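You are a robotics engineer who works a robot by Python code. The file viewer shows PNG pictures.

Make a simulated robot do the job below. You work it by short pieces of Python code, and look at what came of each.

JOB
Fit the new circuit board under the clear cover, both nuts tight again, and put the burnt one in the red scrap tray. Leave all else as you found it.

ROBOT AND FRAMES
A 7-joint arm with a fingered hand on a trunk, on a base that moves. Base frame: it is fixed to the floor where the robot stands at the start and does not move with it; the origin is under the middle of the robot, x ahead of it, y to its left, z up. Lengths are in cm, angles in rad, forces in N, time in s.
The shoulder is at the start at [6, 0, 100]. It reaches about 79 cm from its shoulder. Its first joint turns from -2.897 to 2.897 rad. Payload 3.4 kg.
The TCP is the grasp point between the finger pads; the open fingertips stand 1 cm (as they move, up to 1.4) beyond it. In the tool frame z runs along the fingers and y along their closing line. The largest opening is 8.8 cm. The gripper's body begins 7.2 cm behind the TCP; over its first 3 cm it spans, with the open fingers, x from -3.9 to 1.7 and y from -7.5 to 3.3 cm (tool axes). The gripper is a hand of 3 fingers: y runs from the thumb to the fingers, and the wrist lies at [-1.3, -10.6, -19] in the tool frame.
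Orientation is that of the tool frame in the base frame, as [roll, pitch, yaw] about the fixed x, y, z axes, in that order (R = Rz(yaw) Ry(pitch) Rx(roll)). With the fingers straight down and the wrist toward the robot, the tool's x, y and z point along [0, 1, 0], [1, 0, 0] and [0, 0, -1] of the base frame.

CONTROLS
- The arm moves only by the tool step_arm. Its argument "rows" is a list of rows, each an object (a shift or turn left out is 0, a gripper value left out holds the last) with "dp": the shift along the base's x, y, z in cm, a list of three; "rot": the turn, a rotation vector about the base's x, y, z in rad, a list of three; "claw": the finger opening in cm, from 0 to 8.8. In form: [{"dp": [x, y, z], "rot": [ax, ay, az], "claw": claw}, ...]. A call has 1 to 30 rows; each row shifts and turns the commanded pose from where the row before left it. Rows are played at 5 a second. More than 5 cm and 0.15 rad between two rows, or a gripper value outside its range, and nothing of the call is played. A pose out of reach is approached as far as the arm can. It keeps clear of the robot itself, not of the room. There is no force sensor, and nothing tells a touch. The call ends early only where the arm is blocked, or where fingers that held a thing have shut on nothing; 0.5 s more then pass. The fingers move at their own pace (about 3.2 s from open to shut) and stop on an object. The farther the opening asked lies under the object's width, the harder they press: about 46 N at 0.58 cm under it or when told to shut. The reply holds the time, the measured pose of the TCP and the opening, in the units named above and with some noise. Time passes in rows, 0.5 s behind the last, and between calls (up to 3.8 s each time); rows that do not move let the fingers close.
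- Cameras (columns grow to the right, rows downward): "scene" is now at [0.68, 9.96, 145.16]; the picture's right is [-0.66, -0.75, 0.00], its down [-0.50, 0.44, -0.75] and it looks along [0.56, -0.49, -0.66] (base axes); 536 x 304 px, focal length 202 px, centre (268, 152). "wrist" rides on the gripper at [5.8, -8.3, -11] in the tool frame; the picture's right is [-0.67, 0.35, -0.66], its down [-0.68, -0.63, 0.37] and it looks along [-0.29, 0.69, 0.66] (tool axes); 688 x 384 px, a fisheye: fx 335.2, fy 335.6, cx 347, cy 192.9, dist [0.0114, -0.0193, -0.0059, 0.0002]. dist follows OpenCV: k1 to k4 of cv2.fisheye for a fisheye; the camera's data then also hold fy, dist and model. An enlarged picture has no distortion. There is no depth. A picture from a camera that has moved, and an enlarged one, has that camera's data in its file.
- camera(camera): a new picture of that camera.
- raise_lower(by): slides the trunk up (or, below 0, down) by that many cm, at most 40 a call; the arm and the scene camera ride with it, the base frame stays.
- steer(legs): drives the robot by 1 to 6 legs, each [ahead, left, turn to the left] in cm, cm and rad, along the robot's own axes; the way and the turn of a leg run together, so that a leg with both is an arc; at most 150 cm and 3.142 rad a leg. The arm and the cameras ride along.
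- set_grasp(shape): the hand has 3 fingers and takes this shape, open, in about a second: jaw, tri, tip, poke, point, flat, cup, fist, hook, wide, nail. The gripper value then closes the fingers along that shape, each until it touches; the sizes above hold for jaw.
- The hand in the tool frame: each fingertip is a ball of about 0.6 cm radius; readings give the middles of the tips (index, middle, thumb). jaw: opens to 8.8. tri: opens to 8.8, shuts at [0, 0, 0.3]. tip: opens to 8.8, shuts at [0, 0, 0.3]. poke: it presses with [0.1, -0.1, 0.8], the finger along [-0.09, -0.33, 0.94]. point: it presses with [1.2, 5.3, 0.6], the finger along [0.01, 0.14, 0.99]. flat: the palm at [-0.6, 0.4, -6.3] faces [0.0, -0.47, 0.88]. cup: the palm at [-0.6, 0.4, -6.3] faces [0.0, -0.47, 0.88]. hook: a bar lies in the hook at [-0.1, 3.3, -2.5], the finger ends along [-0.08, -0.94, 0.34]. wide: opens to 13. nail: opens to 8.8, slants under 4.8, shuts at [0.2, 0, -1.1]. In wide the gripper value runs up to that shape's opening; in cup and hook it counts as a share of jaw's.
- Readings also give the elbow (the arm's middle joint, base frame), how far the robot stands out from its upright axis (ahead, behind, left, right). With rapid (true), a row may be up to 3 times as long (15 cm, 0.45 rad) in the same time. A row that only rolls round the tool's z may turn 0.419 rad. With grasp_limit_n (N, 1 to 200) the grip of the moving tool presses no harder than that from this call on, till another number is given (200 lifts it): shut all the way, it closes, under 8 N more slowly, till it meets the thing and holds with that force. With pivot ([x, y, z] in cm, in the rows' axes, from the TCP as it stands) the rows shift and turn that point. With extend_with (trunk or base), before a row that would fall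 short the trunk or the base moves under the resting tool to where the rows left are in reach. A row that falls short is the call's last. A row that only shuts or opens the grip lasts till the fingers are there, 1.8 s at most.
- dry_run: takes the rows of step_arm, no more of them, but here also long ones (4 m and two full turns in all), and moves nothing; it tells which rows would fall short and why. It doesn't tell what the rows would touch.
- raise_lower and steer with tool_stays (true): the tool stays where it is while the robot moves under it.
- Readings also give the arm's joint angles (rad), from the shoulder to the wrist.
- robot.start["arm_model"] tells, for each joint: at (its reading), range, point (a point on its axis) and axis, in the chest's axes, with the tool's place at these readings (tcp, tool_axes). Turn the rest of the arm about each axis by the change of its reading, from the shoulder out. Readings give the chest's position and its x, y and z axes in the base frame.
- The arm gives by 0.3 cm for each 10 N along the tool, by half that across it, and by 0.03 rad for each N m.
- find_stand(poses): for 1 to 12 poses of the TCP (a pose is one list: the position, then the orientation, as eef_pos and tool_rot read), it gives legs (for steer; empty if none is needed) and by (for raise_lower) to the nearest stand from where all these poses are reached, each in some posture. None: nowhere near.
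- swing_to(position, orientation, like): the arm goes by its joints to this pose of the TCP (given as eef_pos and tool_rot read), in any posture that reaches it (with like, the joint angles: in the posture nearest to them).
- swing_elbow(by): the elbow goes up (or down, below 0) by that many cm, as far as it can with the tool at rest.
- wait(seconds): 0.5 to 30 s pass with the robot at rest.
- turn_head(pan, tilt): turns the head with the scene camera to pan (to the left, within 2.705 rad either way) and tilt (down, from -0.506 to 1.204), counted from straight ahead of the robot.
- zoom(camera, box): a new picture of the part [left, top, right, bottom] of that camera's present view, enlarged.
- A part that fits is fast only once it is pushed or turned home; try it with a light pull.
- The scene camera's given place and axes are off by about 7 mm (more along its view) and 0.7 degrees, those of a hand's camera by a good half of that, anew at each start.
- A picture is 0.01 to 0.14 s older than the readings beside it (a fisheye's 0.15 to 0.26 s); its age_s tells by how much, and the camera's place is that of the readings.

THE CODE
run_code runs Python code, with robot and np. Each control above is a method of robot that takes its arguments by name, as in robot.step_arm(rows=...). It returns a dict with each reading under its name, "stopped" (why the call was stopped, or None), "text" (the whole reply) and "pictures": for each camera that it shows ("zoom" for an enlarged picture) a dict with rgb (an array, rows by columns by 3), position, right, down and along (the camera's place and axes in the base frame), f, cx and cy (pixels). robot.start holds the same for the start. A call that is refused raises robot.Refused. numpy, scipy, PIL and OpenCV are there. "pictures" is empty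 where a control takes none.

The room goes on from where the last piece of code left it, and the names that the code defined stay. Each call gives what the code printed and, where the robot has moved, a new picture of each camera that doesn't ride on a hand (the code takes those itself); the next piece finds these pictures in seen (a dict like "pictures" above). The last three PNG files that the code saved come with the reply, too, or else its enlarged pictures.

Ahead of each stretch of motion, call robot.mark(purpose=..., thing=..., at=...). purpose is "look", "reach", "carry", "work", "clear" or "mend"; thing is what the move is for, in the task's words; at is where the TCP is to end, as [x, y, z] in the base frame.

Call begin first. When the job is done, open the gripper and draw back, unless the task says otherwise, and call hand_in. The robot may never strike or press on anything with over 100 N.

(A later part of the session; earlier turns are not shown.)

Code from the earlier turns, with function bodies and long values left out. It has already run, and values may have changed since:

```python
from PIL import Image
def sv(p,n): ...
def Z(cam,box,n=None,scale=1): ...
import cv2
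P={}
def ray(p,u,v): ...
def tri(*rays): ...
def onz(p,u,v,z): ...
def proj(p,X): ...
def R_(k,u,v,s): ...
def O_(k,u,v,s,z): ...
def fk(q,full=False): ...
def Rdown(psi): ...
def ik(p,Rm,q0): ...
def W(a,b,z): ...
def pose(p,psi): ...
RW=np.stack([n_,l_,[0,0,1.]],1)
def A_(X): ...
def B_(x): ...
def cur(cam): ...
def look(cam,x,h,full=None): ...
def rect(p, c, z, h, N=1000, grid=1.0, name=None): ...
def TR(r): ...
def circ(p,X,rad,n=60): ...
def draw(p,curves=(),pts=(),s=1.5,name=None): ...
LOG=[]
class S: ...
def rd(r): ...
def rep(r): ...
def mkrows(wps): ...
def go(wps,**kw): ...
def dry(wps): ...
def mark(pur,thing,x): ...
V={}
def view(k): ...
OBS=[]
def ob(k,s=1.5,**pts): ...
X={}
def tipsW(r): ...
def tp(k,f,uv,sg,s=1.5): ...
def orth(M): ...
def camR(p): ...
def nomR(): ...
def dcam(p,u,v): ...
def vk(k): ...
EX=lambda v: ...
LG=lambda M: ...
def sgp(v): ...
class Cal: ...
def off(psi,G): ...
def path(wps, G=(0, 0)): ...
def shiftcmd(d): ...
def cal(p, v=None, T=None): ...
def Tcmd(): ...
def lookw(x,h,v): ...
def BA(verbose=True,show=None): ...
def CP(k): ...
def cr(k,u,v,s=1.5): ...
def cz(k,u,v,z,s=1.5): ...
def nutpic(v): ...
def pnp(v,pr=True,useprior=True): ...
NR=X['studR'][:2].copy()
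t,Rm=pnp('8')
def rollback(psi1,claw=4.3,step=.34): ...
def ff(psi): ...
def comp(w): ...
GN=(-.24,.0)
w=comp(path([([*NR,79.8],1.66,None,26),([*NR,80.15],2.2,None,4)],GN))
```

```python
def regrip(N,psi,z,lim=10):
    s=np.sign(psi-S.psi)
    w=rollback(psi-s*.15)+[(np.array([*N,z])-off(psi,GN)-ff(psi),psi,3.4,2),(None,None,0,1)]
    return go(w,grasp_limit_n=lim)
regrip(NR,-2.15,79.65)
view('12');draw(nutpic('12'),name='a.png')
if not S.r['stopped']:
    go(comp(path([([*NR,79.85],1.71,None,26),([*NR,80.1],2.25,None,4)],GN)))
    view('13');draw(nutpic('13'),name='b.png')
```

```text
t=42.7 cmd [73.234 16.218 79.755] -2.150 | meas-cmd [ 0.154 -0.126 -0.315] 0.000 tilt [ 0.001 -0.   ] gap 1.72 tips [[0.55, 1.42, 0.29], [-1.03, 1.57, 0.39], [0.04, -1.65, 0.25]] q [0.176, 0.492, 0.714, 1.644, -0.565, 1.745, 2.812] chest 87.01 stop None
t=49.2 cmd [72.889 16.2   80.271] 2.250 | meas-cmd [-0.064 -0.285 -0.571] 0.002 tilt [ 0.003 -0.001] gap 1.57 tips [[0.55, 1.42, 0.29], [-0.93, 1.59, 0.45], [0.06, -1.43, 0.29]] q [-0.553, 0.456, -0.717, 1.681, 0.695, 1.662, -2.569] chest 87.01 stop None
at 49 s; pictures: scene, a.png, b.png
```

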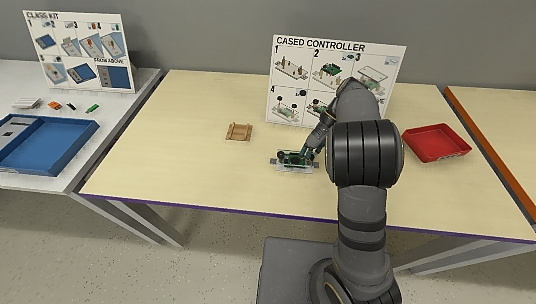

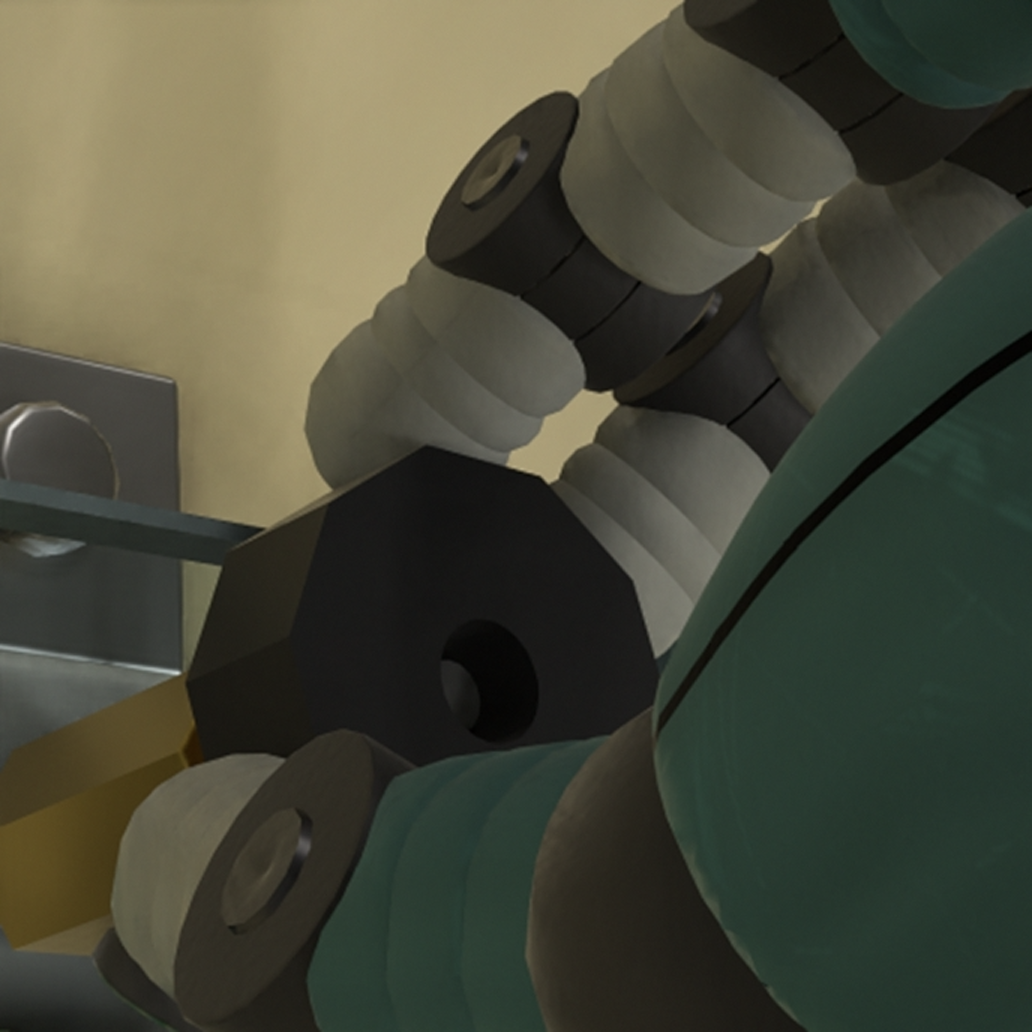

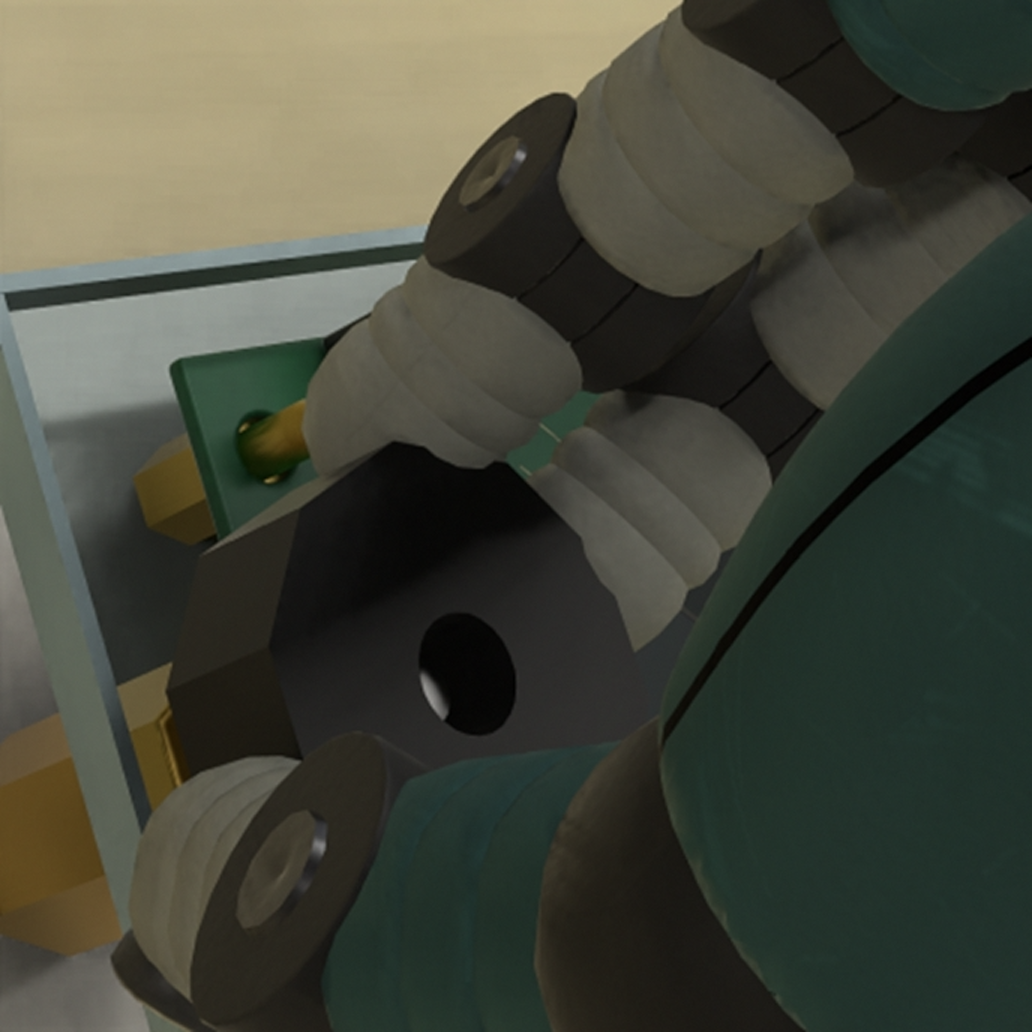

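```python
def fkw(r):
    p,Rm=fk(r['joint angles']);Cx=np.array(r['chest axes']).T
    return A_(np.array(r['chest position'])+Cx@p),RW.T@Cx@Rm
for l in LOG:
    r=l['r'];p,Rm=fkw(r)
    print(r['clock'],l['cmd'],round(l['psi'],2),'eef',A_(r['eef_pos'])-l['cmd'],'fk',p-l['cmd'],LG(Rm@Rdown(l['psi']).T),r['chest position'],r['chest axes'][2])
print(S.r['text'])
P['w13_R']=lookw([73.1,16.2,78.5],3.5,'13');draw(P['w13_R'],name='b.png');
```

```text
6.2 [76.765 13.047 93.95 ] 0.0 eef [0.011 0.102 0.04 ] fk [ 0.079 -0.06   0.131] [-0.002 -0.003  0.001] [33.92, -3.16, 86.95] [-0.0004, 0.0008, 1.0]
8.4 [74.87 15.42 87.08] -1.0 eef [ 0.061 -0.037  0.07 ] fk [ 0.043  0.035 -0.014] [-0.003 -0.004  0.003] [33.94, -3.15, 86.96] [-0.0002, 0.0009, 1.0]
10.4 [73.285 16.142 82.3  ] -2.1 eef [ 0.051 -0.135  0.02 ] fk [ 0.045 -0.09   0.036] [ 0.     0.004 -0.002] [33.97, -3.16, 86.96] [0.0001, 0.0007, 1.0]
12.3 [73.232 16.181 79.535] -2.2 eef [ 0.04  -0.146 -0.105] fk [ 0.007 -0.169 -0.025] [-0.003  0.004  0.004] [33.96, -3.16, 86.96] [0.0001, 0.0007, 1.0]
13.9 [73.232 16.181 79.535] -2.2 eef [-0.094 -0.133 -0.125] fk [-0.018 -0.105 -0.092] [-0.004  0.005  0.004] [33.96, -3.16, 86.96] [0.0001, 0.0007, 1.0]
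15.1 [73.216 16.221 79.55 ] -1.75 eef [-0.073 -0.16  -0.12 ] fk [-0.001 -0.103 -0.139] [0.001 0.    0.002] [33.9, -3.13, 86.83] [-0.0003, 0.0011, 1.0]
18.4 [72.988 16.385 79.6  ] 0.15 eef [-0.072  0.231 -0.01 ] fk [ 0.071  0.153 -0.12 ] [-0.001 -0.007  0.004] [33.94, -3.08, 86.83] [0.0002, 0.0017, 1.0]
22.1 [72.935 15.977 79.68 ] 2.55 eef [-0.183 -0.315 -0.23 ] fk [-0.031 -0.319 -0.055] [ 0.005  0.006 -0.003] [33.89, -3.21, 87.06] [-0.0006, 0.0009, 1.0]
23.2 [72.935 15.977 80.08 ] 2.55 eef [-0.022 -0.177 -0.29 ] fk [ 0.007 -0.24  -0.294] [0.004 0.002 0.002] [33.92, -3.21, 87.06] [-0.0002, 0.0008, 1.0]
29.8 [73.16  16.139 79.72 ] -2.2 eef [ 0.044 -0.205 -0.12 ] fk [ 0.146 -0.242 -0.07 ] [-0.003  0.005 -0.002] [33.94, -3.23, 87.05] [0.0, 0.0006, 1.0]
36.3 [72.88  16.203 80.316] 2.2 eef [-0.078 -0.2   -0.676] fk [ 0.054 -0.3   -0.45 ] [ 0.004 -0.004  0.001] [33.91, -3.2, 87.01] [-0.0003, 0.001, 1.0]
42.7 [73.234 16.218 79.755] -2.15 eef [ 0.154 -0.126 -0.315] fk [ 0.201 -0.248 -0.13 ] [ 0.001 -0.002  0.   ] [33.94, -3.23, 87.01] [0.0001, 0.0007, 1.0]
49.2 [72.889 16.2   80.271] 2.25 eef [-0.064 -0.285 -0.571] fk [ 0.062 -0.376 -0.376] [-0.001 -0.002  0.001] [33.93, -3.23, 87.01] [0.0, 0.0007, 1.0]
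clock: 49.2
eef_pos: [73.64, -11.57, 79.7]
tool_rot: [-3.139, 0.002, -2.831]
finger_gap: 1.57
shape: jaw
fingertips: [[0.55, 1.42, 0.29], [-0.93, 1.59, 0.45], [0.06, -1.43, 0.29]]
joint angles: [-0.553, 0.456, -0.717, 1.681, 0.695, 1.662, -2.569]
elbow: [53.79, -4.92, 109.18]
joints allow a turn about the tool's z of: [1.92, -1.571]
trunk travel left (down, up): [-34.3, 24.7]
robot x, y, heading: [34.05, -3.04, -0.365]
stands out: [53.3, 26.0, 24.4, 26.7]
chest position: [33.93, -3.23, 87.01]
chest axes: [[0.9337, -0.3582, 0.0003], [0.3582, 0.9337, -0.0006], [0.0, 0.0007, 1.0]]
head pan, tilt: [0.099, 0.901]
at 49 s; pictures: b.png
```

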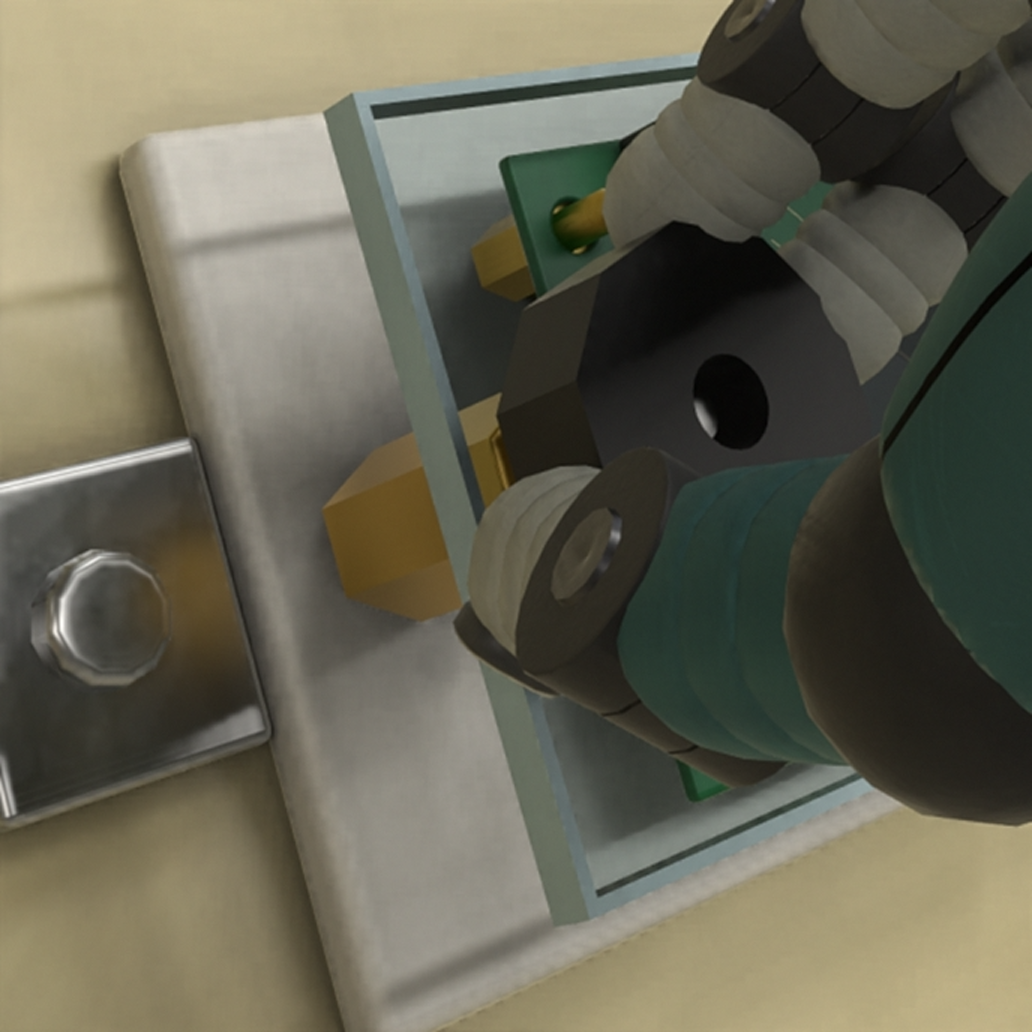

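```python
regrip(NR,-2.15,79.85)
view('14');draw(nutpic('14'),name='a.png')
if not S.r['stopped']:
    go(comp(path([([*NR,80.05],1.71,None,26),([*NR,80.3],2.25,None,4)],GN)))
    view('15');draw(nutpic('15'),name='b.png')
```

```text
t=55.8 cmd [73.234 16.218 79.955] -2.150 | meas-cmd [ 0.194 -0.229 -0.325] 0.004 tilt [ 0.001 -0.002] gap 2.02 tips [[0.51, 1.36, 0.27], [-0.98, 1.58, 0.26], [-0.03, -1.57, 0.18]] q [0.197, 0.497, 0.744, 1.644, -0.576, 1.754, 2.817] chest 86.91 stop None
t=62.3 cmd [72.889 16.2   80.471] 2.250 | meas-cmd [-0.088 -0.252 -0.521] 0.003 tilt [ 0.005 -0.   ] gap 1.8 tips [[0.51, 1.35, 0.24], [-0.9, 1.6, 0.37], [0.09, -1.52, 0.17]] q [-0.539, 0.443, -0.696, 1.684, 0.686, 1.656, -2.562] chest 86.91 stop None
at 62 s; pictures: scene, a.png, b.png
```

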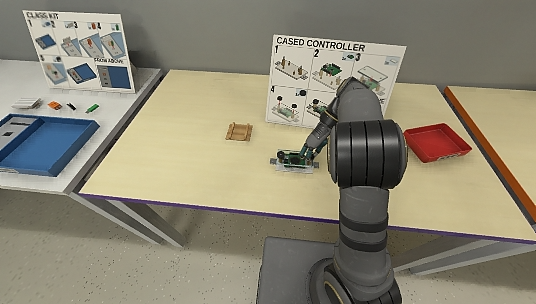

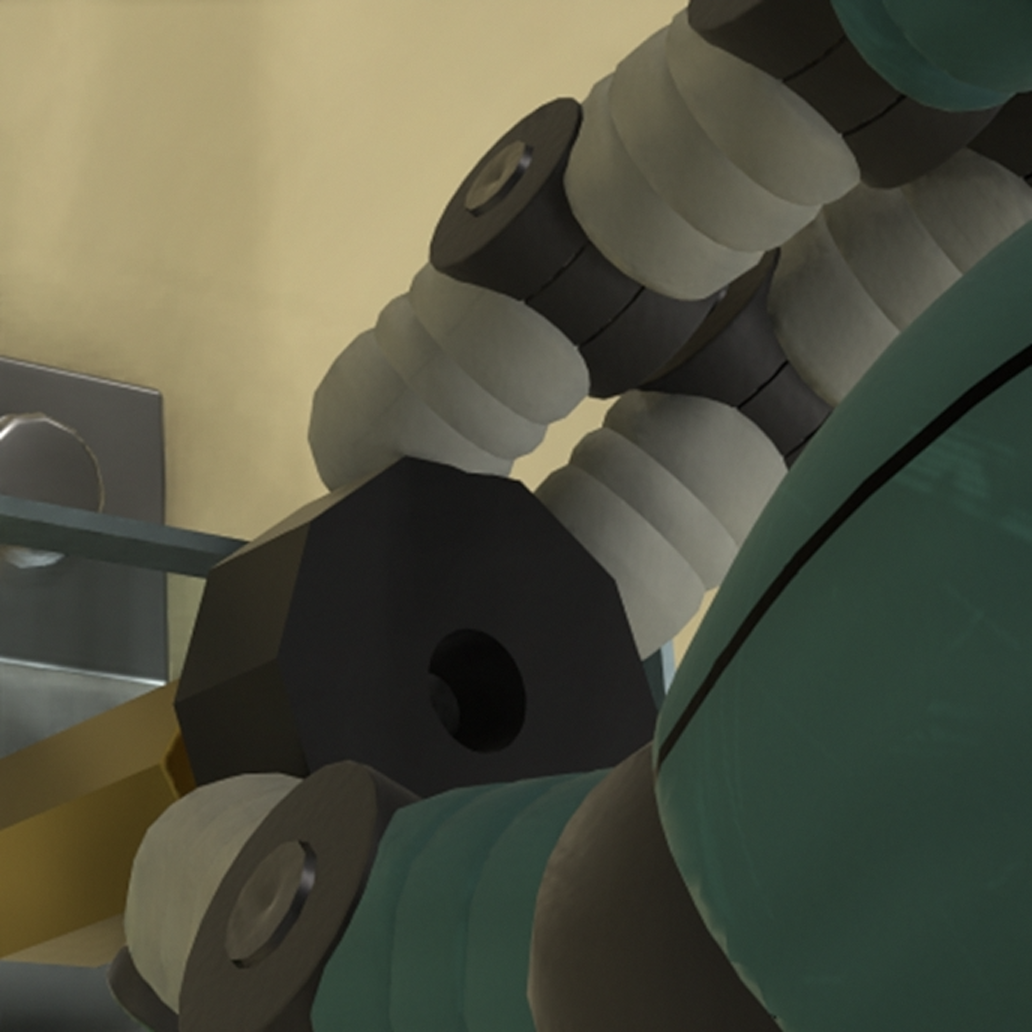

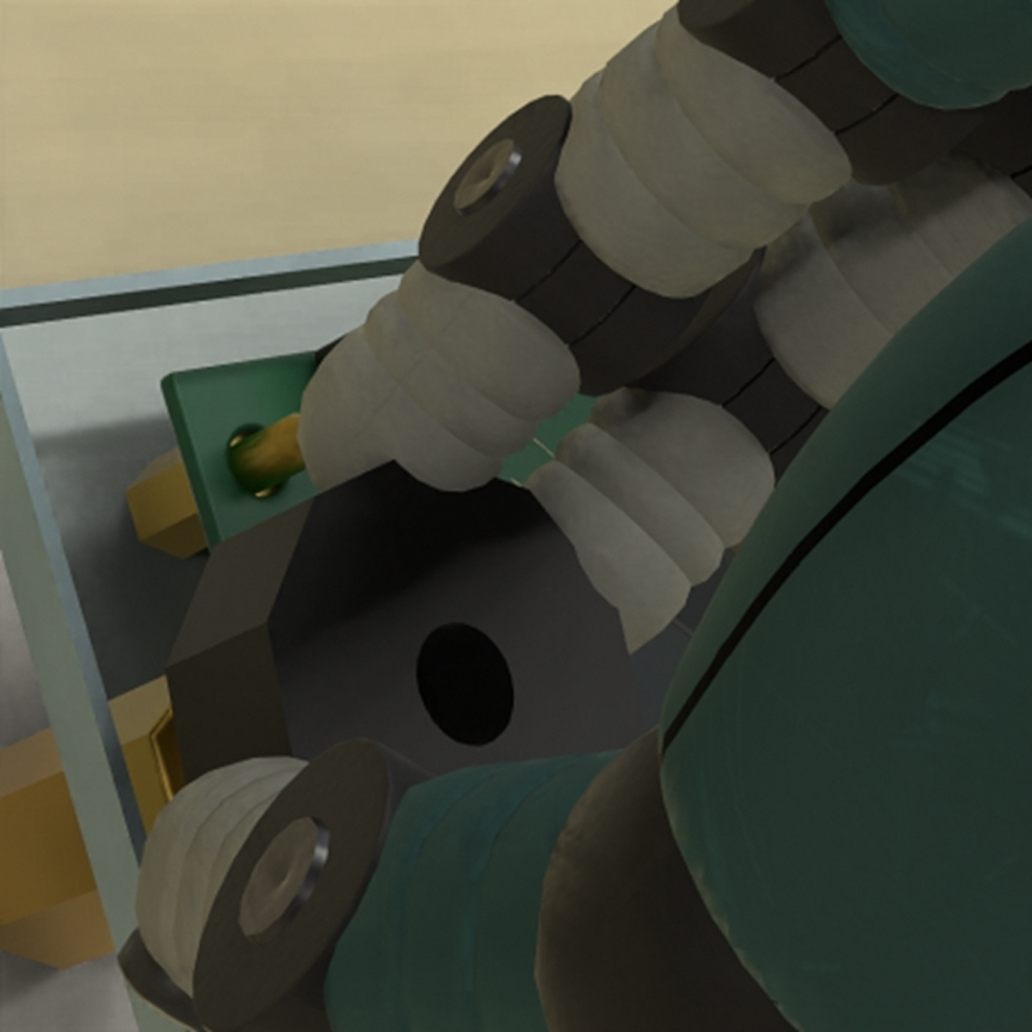

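```python
def crop(k,box,s=4,g=.5):
    a=np.asarray(P[k]['rgb']).astype(float)[int(box[1]/1.5):int(box[3]/1.5),int(box[0]/1.5):int(box[2]/1.5)]
    return cv2.resize((255*(a/255)**g).clip(0,255).astype('uint8'),None,fx=s,fy=s,interpolation=cv2.INTER_CUBIC)
Image.fromarray(np.vstack([np.hstack([crop(k,(60,560,600,860),2,.45) for k in ks]) for ks in (('w9_n','w11_n'),('w13_n','w15_n'))])).save('a.png')
P['s15_ctl']=Z('scene',[284,138,338,168]);draw(P['s15_ctl'],s=2,name='c.png')
for l in LOG[-2:]:
    r=l['r'];p,Rm=fkw(r)
    print(r['clock'],l['cmd'],round(l['psi'],2),'eef',A_(r['eef_pos'])-l['cmd'],'fk',p-l['cmd'],LG(Rm@Rdown(l['psi']).T),r['chest position'],r['chest axes'][2])
```

```text
55.8 [73.234 16.218 79.955] -2.15 eef [ 0.194 -0.229 -0.325] fk [ 0.157 -0.172 -0.275] [ 0.    -0.001  0.005] [33.95, -3.16, 86.91] [0.0001, 0.0006, 1.0]
62.3 [72.889 16.2   80.471] 2.25 eef [-0.088 -0.252 -0.521] fk [-0.007 -0.263 -0.519] [ 0.001 -0.006  0.001] [33.93, -3.16, 86.91] [-0.0001, 0.0006, 1.0]
at 62 s; pictures: a.png, c.png
```

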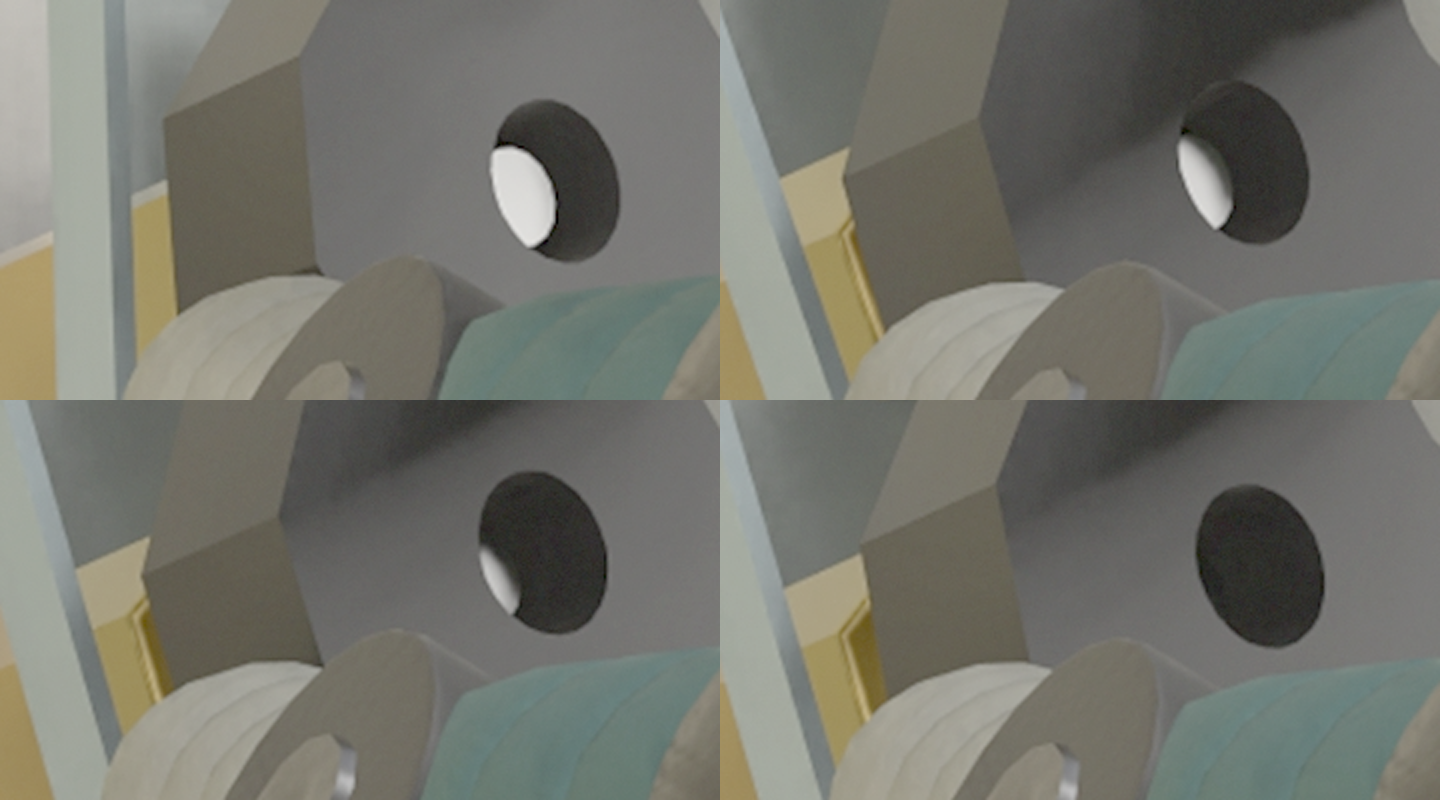

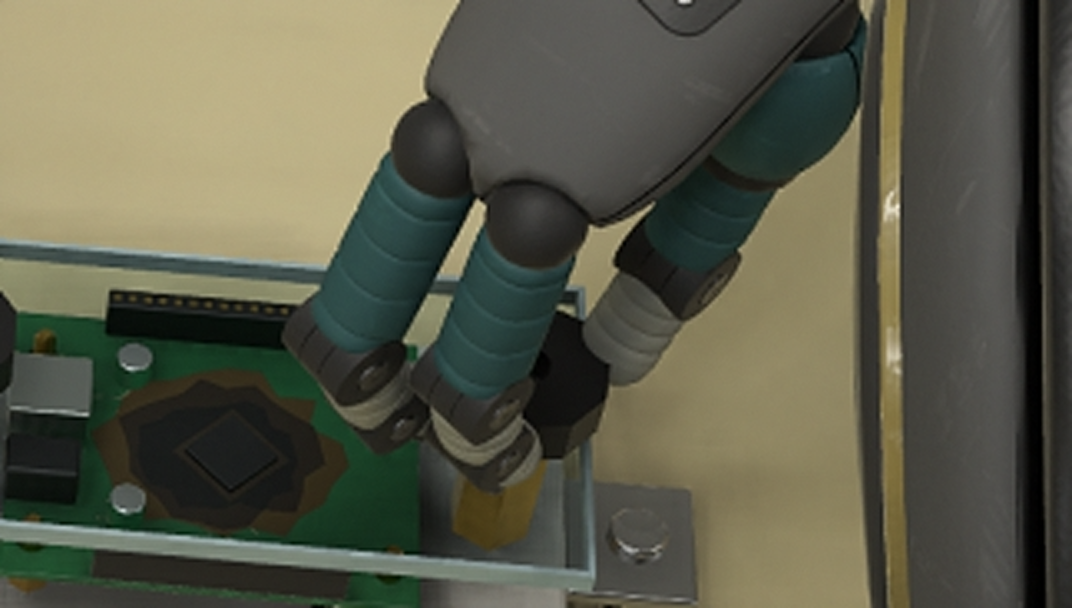

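```python
S.p=S.p+np.array([.1,-.07,-.17])
try:
    print(robot.dry_run(rows=[{'rot':[0,0,-.25]}]*4,pivot=[.2,0.1,0])['text'])
except Exception as e: print('E',e)
regrip(NR,-2.2,79.85)
view('16');draw(nutpic('16'),name='a.png')
def stroke(N,psi1,z1,z2,**kw):
    d=psi1-S.psi;n=int(np.ceil(abs(d)/.2))
    return go(comp(path([([*N,z1],psi1-3*d/n,None,n-3),([*N,z2],psi1,None,4)],GN)),rapid=True,**kw)
if not S.r['stopped']:
    stroke(NR,2.5,80.05,80.3)
    view('17');draw(nutpic('17'),name='b.png')
```

```text
every row is in reach
fingertips at the last pose, as now bent (base frame): [[74.1, -9.9, 79.9], [75.5, -10.6, 79.8], [72.8, -12.4, 80.0]]
t=68.8 cmd [73.229 16.213 79.96 ] -2.200 | meas-cmd [ 0.032 -0.15  -0.22 ] 0.001 tilt [-0.001  0.002] gap 1.65 tips [[0.46, 1.33, 0.46], [-0.85, 1.39, 0.29], [0.09, -1.63, 0.33]] q [0.166, 0.489, 0.691, 1.63, -0.532, 1.758, 2.834] chest 86.96 stop None
t=74.3 cmd [72.94  16.195 80.495] 2.500 | meas-cmd [-0.097 -0.133 -0.475] 0.001 tilt [ 0.    -0.003] gap 1.53 tips [[0.46, 1.33, 0.46], [-0.92, 1.53, 0.41], [0.02, -1.8, 0.4]] q [-0.583, 0.518, -0.723, 1.592, 0.62, 1.765, -2.738] chest 86.91 stop None
at 74 s; pictures: scene, a.png, b.png
```

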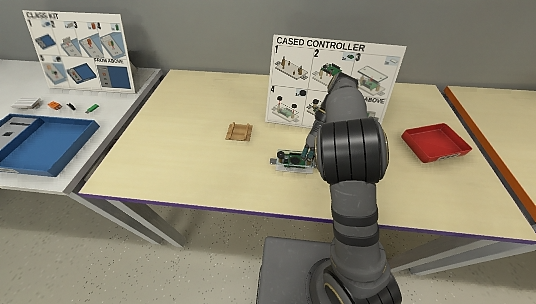

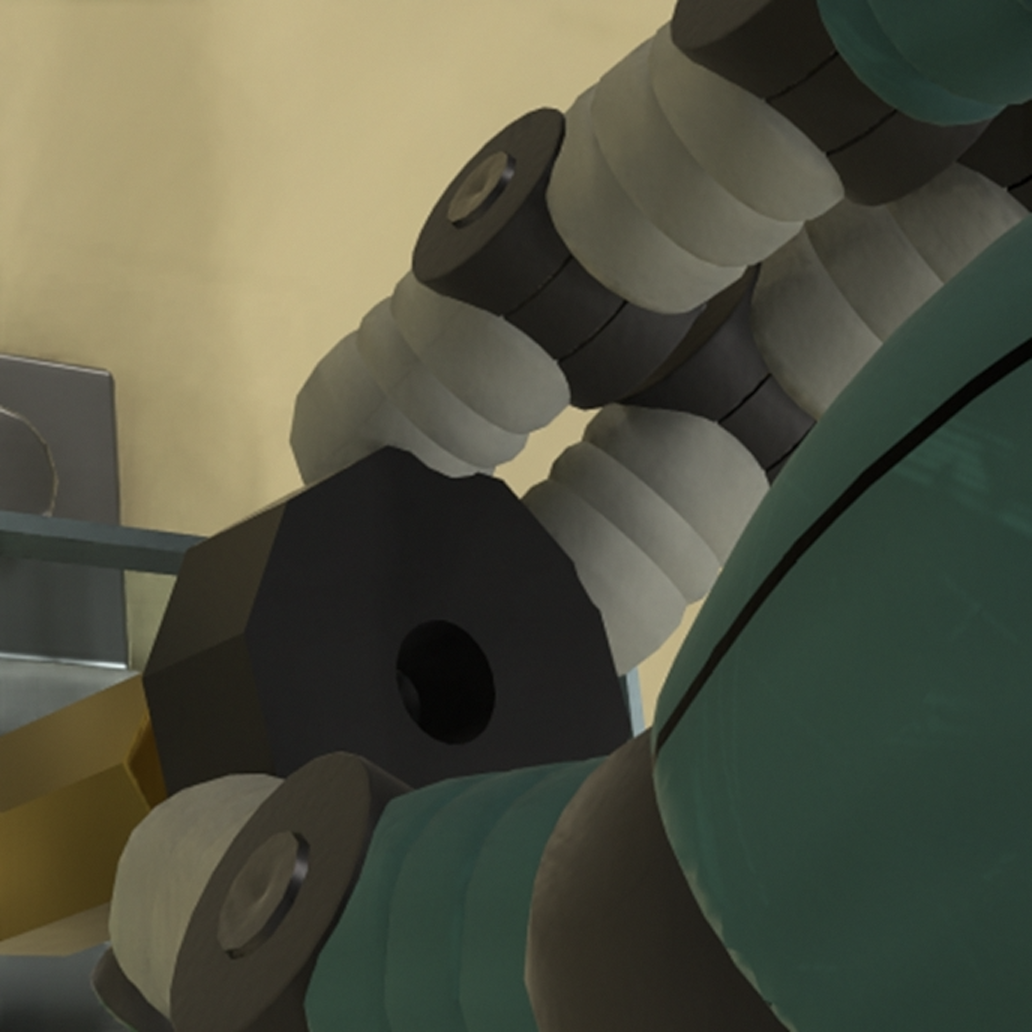

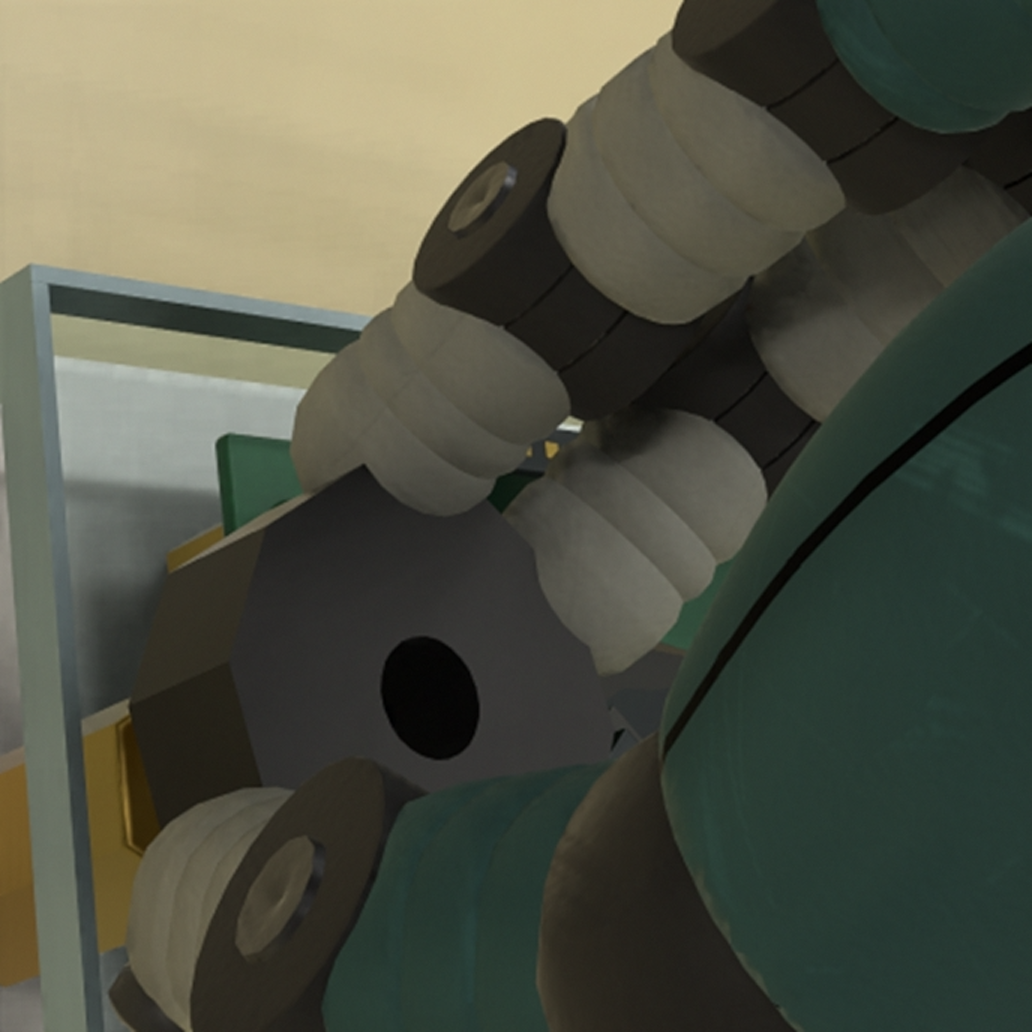

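```python
P['w17_R']=lookw([73.1,17.5,78.5],5,'17');draw(P['w17_R'],name='b.png');
def axz(k,u,v,N,s=1.5):
    x,e=tri(cr(k,u,v,s),(B_([*N,0]),np.array([0,0,1.])));return round(x[2],3),round(2*e[0],3)
```

```text
at 74 s; pictures: b.png
```

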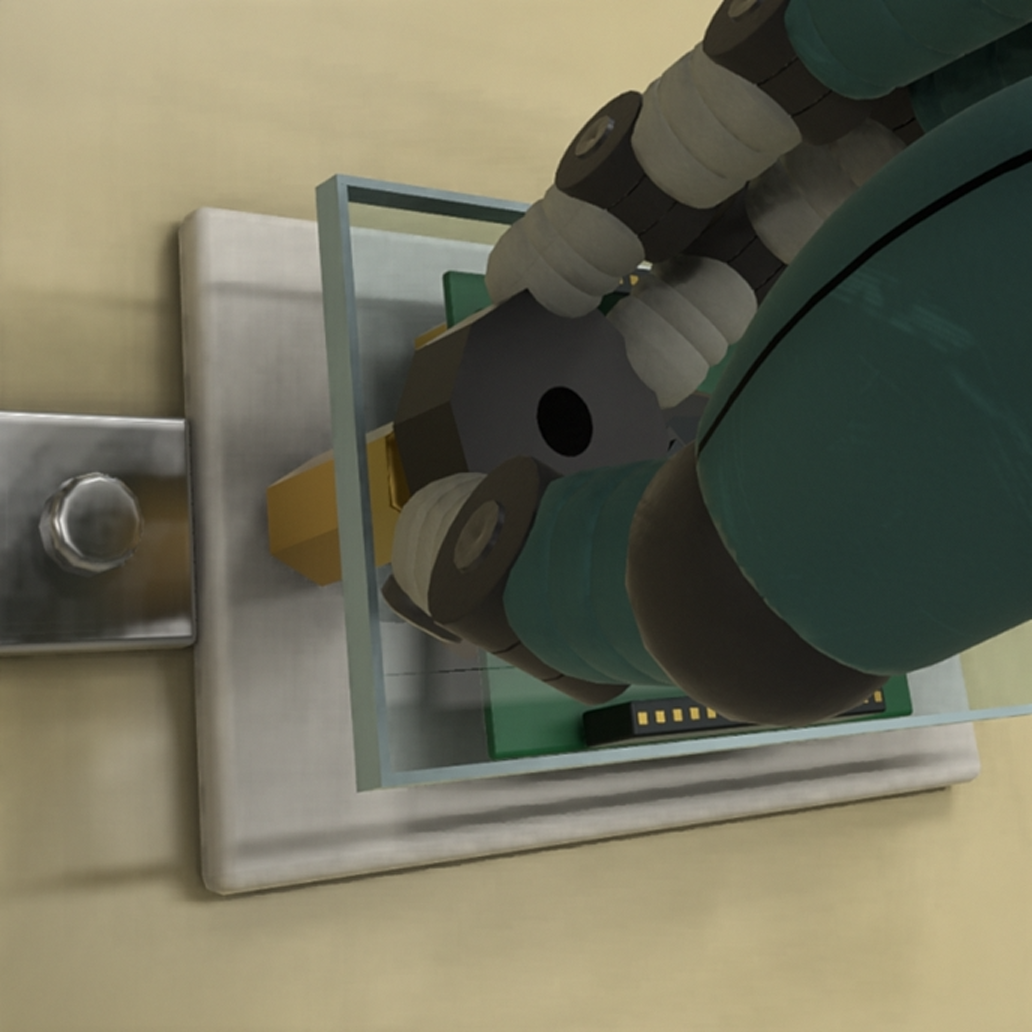

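```python
ob('w17_R',covNR=(337,174),covFR=(381,787),hF15=(643,718),hF0=(878,696),brdNR=(452,271),brdFR=(497,758),brdFL=(912,713))
t,Rm=pnp('17');print(axz('w17_R',565,421,NR),X['nutR'])
```

```text
17 T-cmd [-0.146 -0.149 -0.444] rot [ 0.002  0.    -0.018] T-read [-0.103  0.007  0.022] res {'covNR': 0.019, 'covFR': 0.016, 'hF15': 0.009, 'hF0': 0.012, 'brdNR': 0.029, 'brdFR': 0.024, 'brdFL': 0.017}
(np.float64(79.997), 0.01) [73.008 16.209 79.65 ]
at 74 s; pictures: none, as the robot has not moved
```

```python
ob('w9_R',covNR=(280,181),covFR=(297,751),covFL=(1002,732),hF15=(542,710),hF0=(761,709),pinFL=(792,660))
pnp('9');print(axz('w9_R',465,422,NR))
ob('w8_R',covNR=(258,194),covFR=(298,762),covFL=(975,696),hF15=(531,704),hF0=(743,688))
pnp('8');print(axz('w8_R',451,430,NR))
ob('w11_R',covNR=(224,273),covFR=(421,841),pinNR=(410,334),brdNR=(333,302),tabRf=(10,791))
pnp('11');print(axz('w11_R',497,479,NR))
ob('w13_R',covNR=(353,92),covFR=(588,917),brdNR=(509,156),tabRf=(12,818))
pnp('13');print(axz('w13_R',731,401,NR))
pnp('7');print(axz('w7_R',707,568,NR))
pnp('5');print(axz('w5_R',582,396,NR))
Image.fromarray(np.vstack([np.hstack([crop(k,(60,560,600,860),2,.45) for k in ks]) for ks in (('w10_n','w12_n'),('w14_n','w16_n'),('w9_n','w17_n'))])).save('a.png')
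```

```text
9 T-cmd [-0.142 -0.14  -0.454] rot [ 0.006  0.005 -0.003] T-read [-0.097  0.073 -0.15 ] res {'covNR': 0.023, 'covFR': 0.018, 'covFL': 0.014, 'hF15': 0.016, 'hF0': 0.026, 'pinFL': 0.021}
(np.float64(79.713), 0.013)
8 T-cmd [-0.202 -0.138 -0.206] rot [ 0.008  0.006 -0.053] T-read [ 0.003  0.125 -0.036] res {'covNR': 0.007, 'covFR': 0.012, 'covFL': 0.012, 'hF15': 0.006, 'hF0': 0.021}
(np.float64(79.709), 0.012)
11 T-cmd [-0.082 -0.136 -0.624] rot [ 0.003 -0.004 -0.027] T-read [-0.002  0.078 -0.034] res {'covNR': 0.026, 'covFR': 0.033, 'pinNR': 0.016, 'brdNR': 0.01, 'tabRf': 0.026}
(np.float64(79.787), 0.005)
13 T-cmd [-0.048 -0.232 -0.544] rot [-0.001 -0.003 -0.013] T-read [ 0.08   0.006 -0.04 ] res {'covNR': 0.014, 'covFR': 0.019, 'brdNR': 0.001, 'tabRf': 0.02}
(np.float64(79.861), 0.017)
7 T-cmd [ 0.007  0.192 -0.029] rot [-0.005 -0.008 -0.004] T-read [ 0.086 -0.043 -0.033] res {'pinFR': 0.009, 'pinNR': 0.009, 'hF0': 0.007, 'hF15': 0.004, 'brdFR': 0.01, 'brdNR': 0.004, 'covNR': 0.003, 'tabRn': 0.008}
(np.float64(79.68), 0.021)
5 T-cmd [-0.105 -0.104 -0.094] rot [-0.002  0.003  0.002] T-read [-0.031 -0.008 -0.   ] res {'pinFR': 0.011, 'covFR': 0.003, 'tabRf': 0.008, 'tabRn': 0.002, 'brdFR': 0.009}
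(np.float64(79.65), 0.006)
at 74 s; pictures: a.png
```

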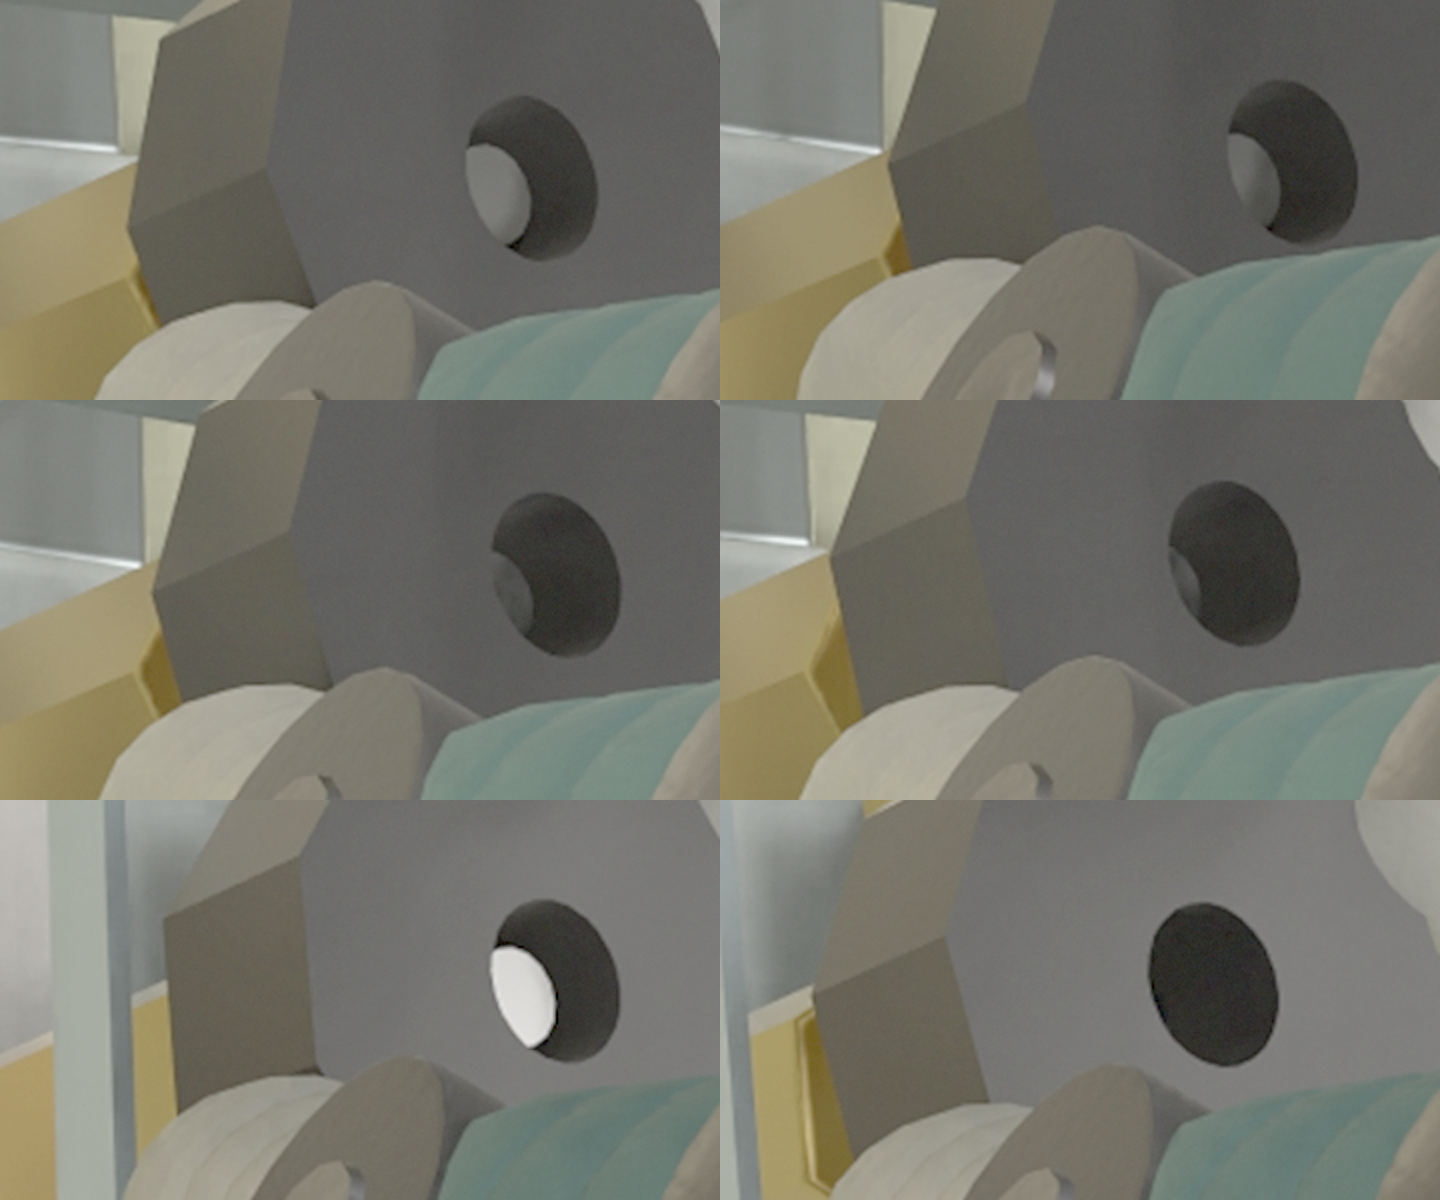

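```python
REF=list(OBS)
def gray(im): return cv2.GaussianBlur(np.sqrt(im.astype('float32')),(0,0),1.0)
def auto(k,names,h=.3,srch=.7,thr=.75,T=None,pr=True):
    v=vk(k)
    if T is None:
        t,Rm=TR(V[v]['r']);T=(A_(t),RW.T@Rm)
    for it in range(2):
        q=cal(P[k],T=T);OBS[:]=[o for o in OBS if not(o[0]==k and o[1] in names)];sc={}
        for n in names:
            x=X[n];uv=proj(q,B_(x))[0];H=q['rgb'].shape[0]
            if not(8<uv[0]<H-8 and 8<uv[1]<H-8): continue
            d=B_(x)-q['position'];d/=np.linalg.norm(d)
            c=[o for o in REF if o[1]==n and o[0][0]=='w' and vk(o[0]) in Cal.T and o[0]!=k]
            c.sort(key=lambda o:-ray(CP(o[0]),o[2],o[3])[1]@d);best=(-1,None)
            sr=srch if it==0 else .12;px=.01
            img=gray(rect(q,x,x[2],h+sr,int(round(2*(h+sr)/px))))
            for o in c[:2]:
                xr=A_(onz(CP(o[0]),o[2],o[3],x[2]))
                tpl=gray(rect(CP(o[0]),xr,x[2],h,int(round(2*h/px))))
                m=cv2.matchTemplate(img,tpl,cv2.TM_CCOEFF_NORMED);_,mx,_,loc=cv2.minMaxLoc(m)
                if mx>best[0]: best=(mx,x+np.array([sr-loc[1]*px,sr-loc[0]*px,0]))
            sc[n]=round(best[0],2)
            if best[0]>thr:
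                u=proj(q,B_(best[1]))[0];OBS.append((k,n,u[0],u[1]))
        T=pnp(v,pr=(it==1 and pr))
    if pr: print(sc)
    return T
def hole(k,guess=(455,690),s=1.5):
    g=np.asarray(P[k]['rgb']).astype('float32').mean(2);g=np.log(cv2.GaussianBlur(g,(0,0),1)+4)
    tpl=np.zeros((101,91),'float32');cv2.ellipse(tpl,((45,50),(63,83),-20),-1,-1,cv2.LINE_AA)
    u,v=int(guess[0]/s),int(guess[1]/s);m=cv2.matchTemplate(g[v-100:v+101,u-105:u+106],tpl,cv2.TM_CCOEFF_NORMED)
    _,mx,_,loc=cv2.minMaxLoc(m);return ((u-105+loc[0]+45+.5)*s-.5,(v-100+loc[1]+50+.5)*s-.5),round(mx,2)
print(hole('w17_n'),hole('w13_n'))
NAMES=['covNR','covFR','covFL','covNL','hF15','hF0','hN0','hN15','brdNR','brdFR','brdFL','brdNL','pinFL','pinFR','pinNL','pinNR','tabRf','tabRn','tabLf','tabLn']
regrip(NR,-2.3,79.95)
if not S.r['stopped']:
    stroke(NR,2.6,80.15,80.4)
    view('18');nutpic('18');P['w18_R']=lookw([73.1,17.5,78.5],5.5,'18');draw(P['w18_R'],s=1,name='b.png')
    auto('w18_R',['covNR','covFR','covFL','brdNR','brdFR','pinFL','brdFL']);h=hole('w18_n');print(h,axz('w18_n',*h[0],NR))
```

```text
((429.25, 697.75), 0.97) ((468.25, 672.25), 0.81)
t=80.8 cmd [73.214 16.195 80.06 ] -2.300 | meas-cmd [ 0.141 -0.127 -0.14 ] 0.009 tilt [ 0.001 -0.003] gap 1.87 tips [[0.66, 1.37, 0.28], [-0.94, 1.59, 0.36], [-0.02, -1.56, 0.24]] q [0.091, 0.489, 0.579, 1.588, -0.464, 1.773, 2.869] chest 86.96 stop None
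t=86.6 cmd [72.961 16.189 80.6  ] 2.600 | meas-cmd [-0.024 -0.122 -0.08 ] 0.002 tilt [ 0.    -0.003] gap 1.67 tips [[0.54, 1.38, 0.29], [-0.94, 1.59, 0.36], [0.09, -1.52, 0.31]] q [-0.55, 0.524, -0.661, 1.548, 0.562, 1.792, -2.791] chest 86.95 stop None
18 T-cmd [-0.048 -0.151 -0.121] rot [ 0.002 -0.004 -0.013] T-read [-0.061  0.011 -0.021] res {'covNR': 0.021, 'covFR': 0.013, 'brdNR': 0.032, 'pinFL': 0.075, 'brdFL': 0.081}
{'covNR': 0.99, 'covFR': 0.87, 'brdNR': 0.99, 'brdFR': 0.64, 'pinFL': 0.85, 'brdFL': 0.98}
((456.25, 685.75), 0.91) (np.float64(80.614), 0.084)
at 87 s; pictures: scene, b.png
```

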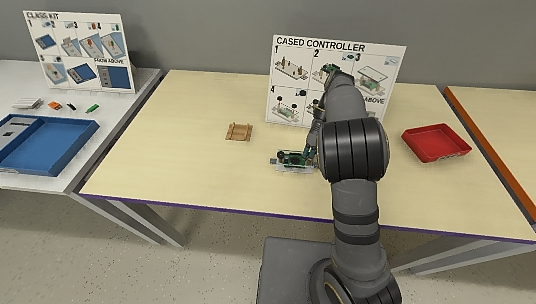

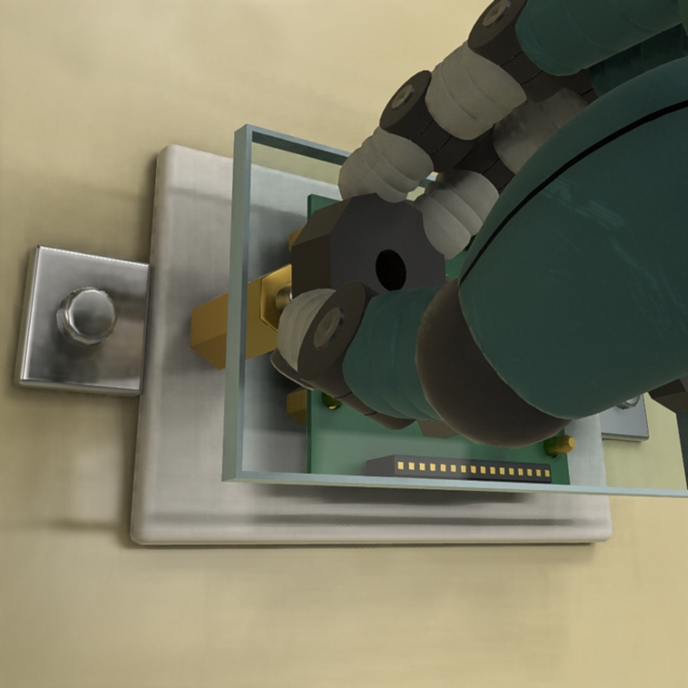

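```python
print('table',axz('w4_R',161,158,X['tabRf'][:2]),axz('w3_R',329,119,X['tabRf'][:2]),axz('w7_R',592,941,X['tabRn'][:2]),'cover bottom',axz('w4_R',144,259,X['covFR'][:2]),axz('w17_R',316,188,X['covNR'][:2]))
from scipy.interpolate import PchipInterpolator
def smooth(pts,psi1=None,n=10,claw=None,G=(0,0),rot=(0,1),settle=0):
    # eased curve through pts for tool point G
    q=np.array([S.p+off(S.psi,G)]+[np.array(p,float) for p in pts]);s=np.r_[0,np.cumsum(np.linalg.norm(np.diff(q,axis=0),axis=1))];s/=s[-1]
    c=PchipInterpolator(s,q);psi1=S.psi if psi1 is None else psi1;out=[]
    for i in range(1,n+1):
        u=i/n;e=u*u*(3-2*u);k=np.clip((u-rot[0])/(rot[1]-rot[0]),0,1);ps=S.psi+(psi1-S.psi)*k
        out.append((c(e)-off(ps,G),ps,claw,1))
    return out+[(None,None,None,1)]*settle
TR_=np.array([64.8,16.2]);TL_=np.array([64.8,25.6])
mark('carry','right nut',[*TR_,76.2])
w=smooth([[*NR,82],[TR_[0]+3,TR_[1],81.5],[*TR_,78.5],[*TR_,76.9]],1.7,13,G=GN,rot=(.2,.85),settle=1)
dry(w);go(w)
view('19');draw(nutpic('19'),name='a.png');print(hole('w19_n'))
P['s19_n']=look('scene',[*TR_,77],4.5,P['s19']);draw(P['s19_n'],s=2,name='b.png');
```

```text
table (np.float64(75.065), 0.03) (np.float64(75.08), 0.015) (np.float64(75.052), 0.005) cover bottom (np.float64(77.947), 0.014) (np.float64(77.961), 0.004)
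every row is in reach
fingertips at the last pose, as now bent (base frame): [[65.8, -6.9, 76.5], [67.2, -7.1, 76.5], [65.5, -9.9, 76.5]]
t=89.5 cmd [64.562 16.169 76.9  ] 1.700 | meas-cmd [-0.135 -0.098 -0.12 ] 0.005 tilt [ 0.002 -0.003] gap 1.84 tips [[0.54, 1.38, 0.29], [-0.96, 1.61, 0.26], [0.01, -1.42, 0.24]] q [-0.548, -0.04, -0.672, 2.3, 0.661, 1.148, -2.183] chest 86.98 stop None
((472.75, 691.75), 0.88)
at 89 s; pictures: scene, a.png, b.png
```

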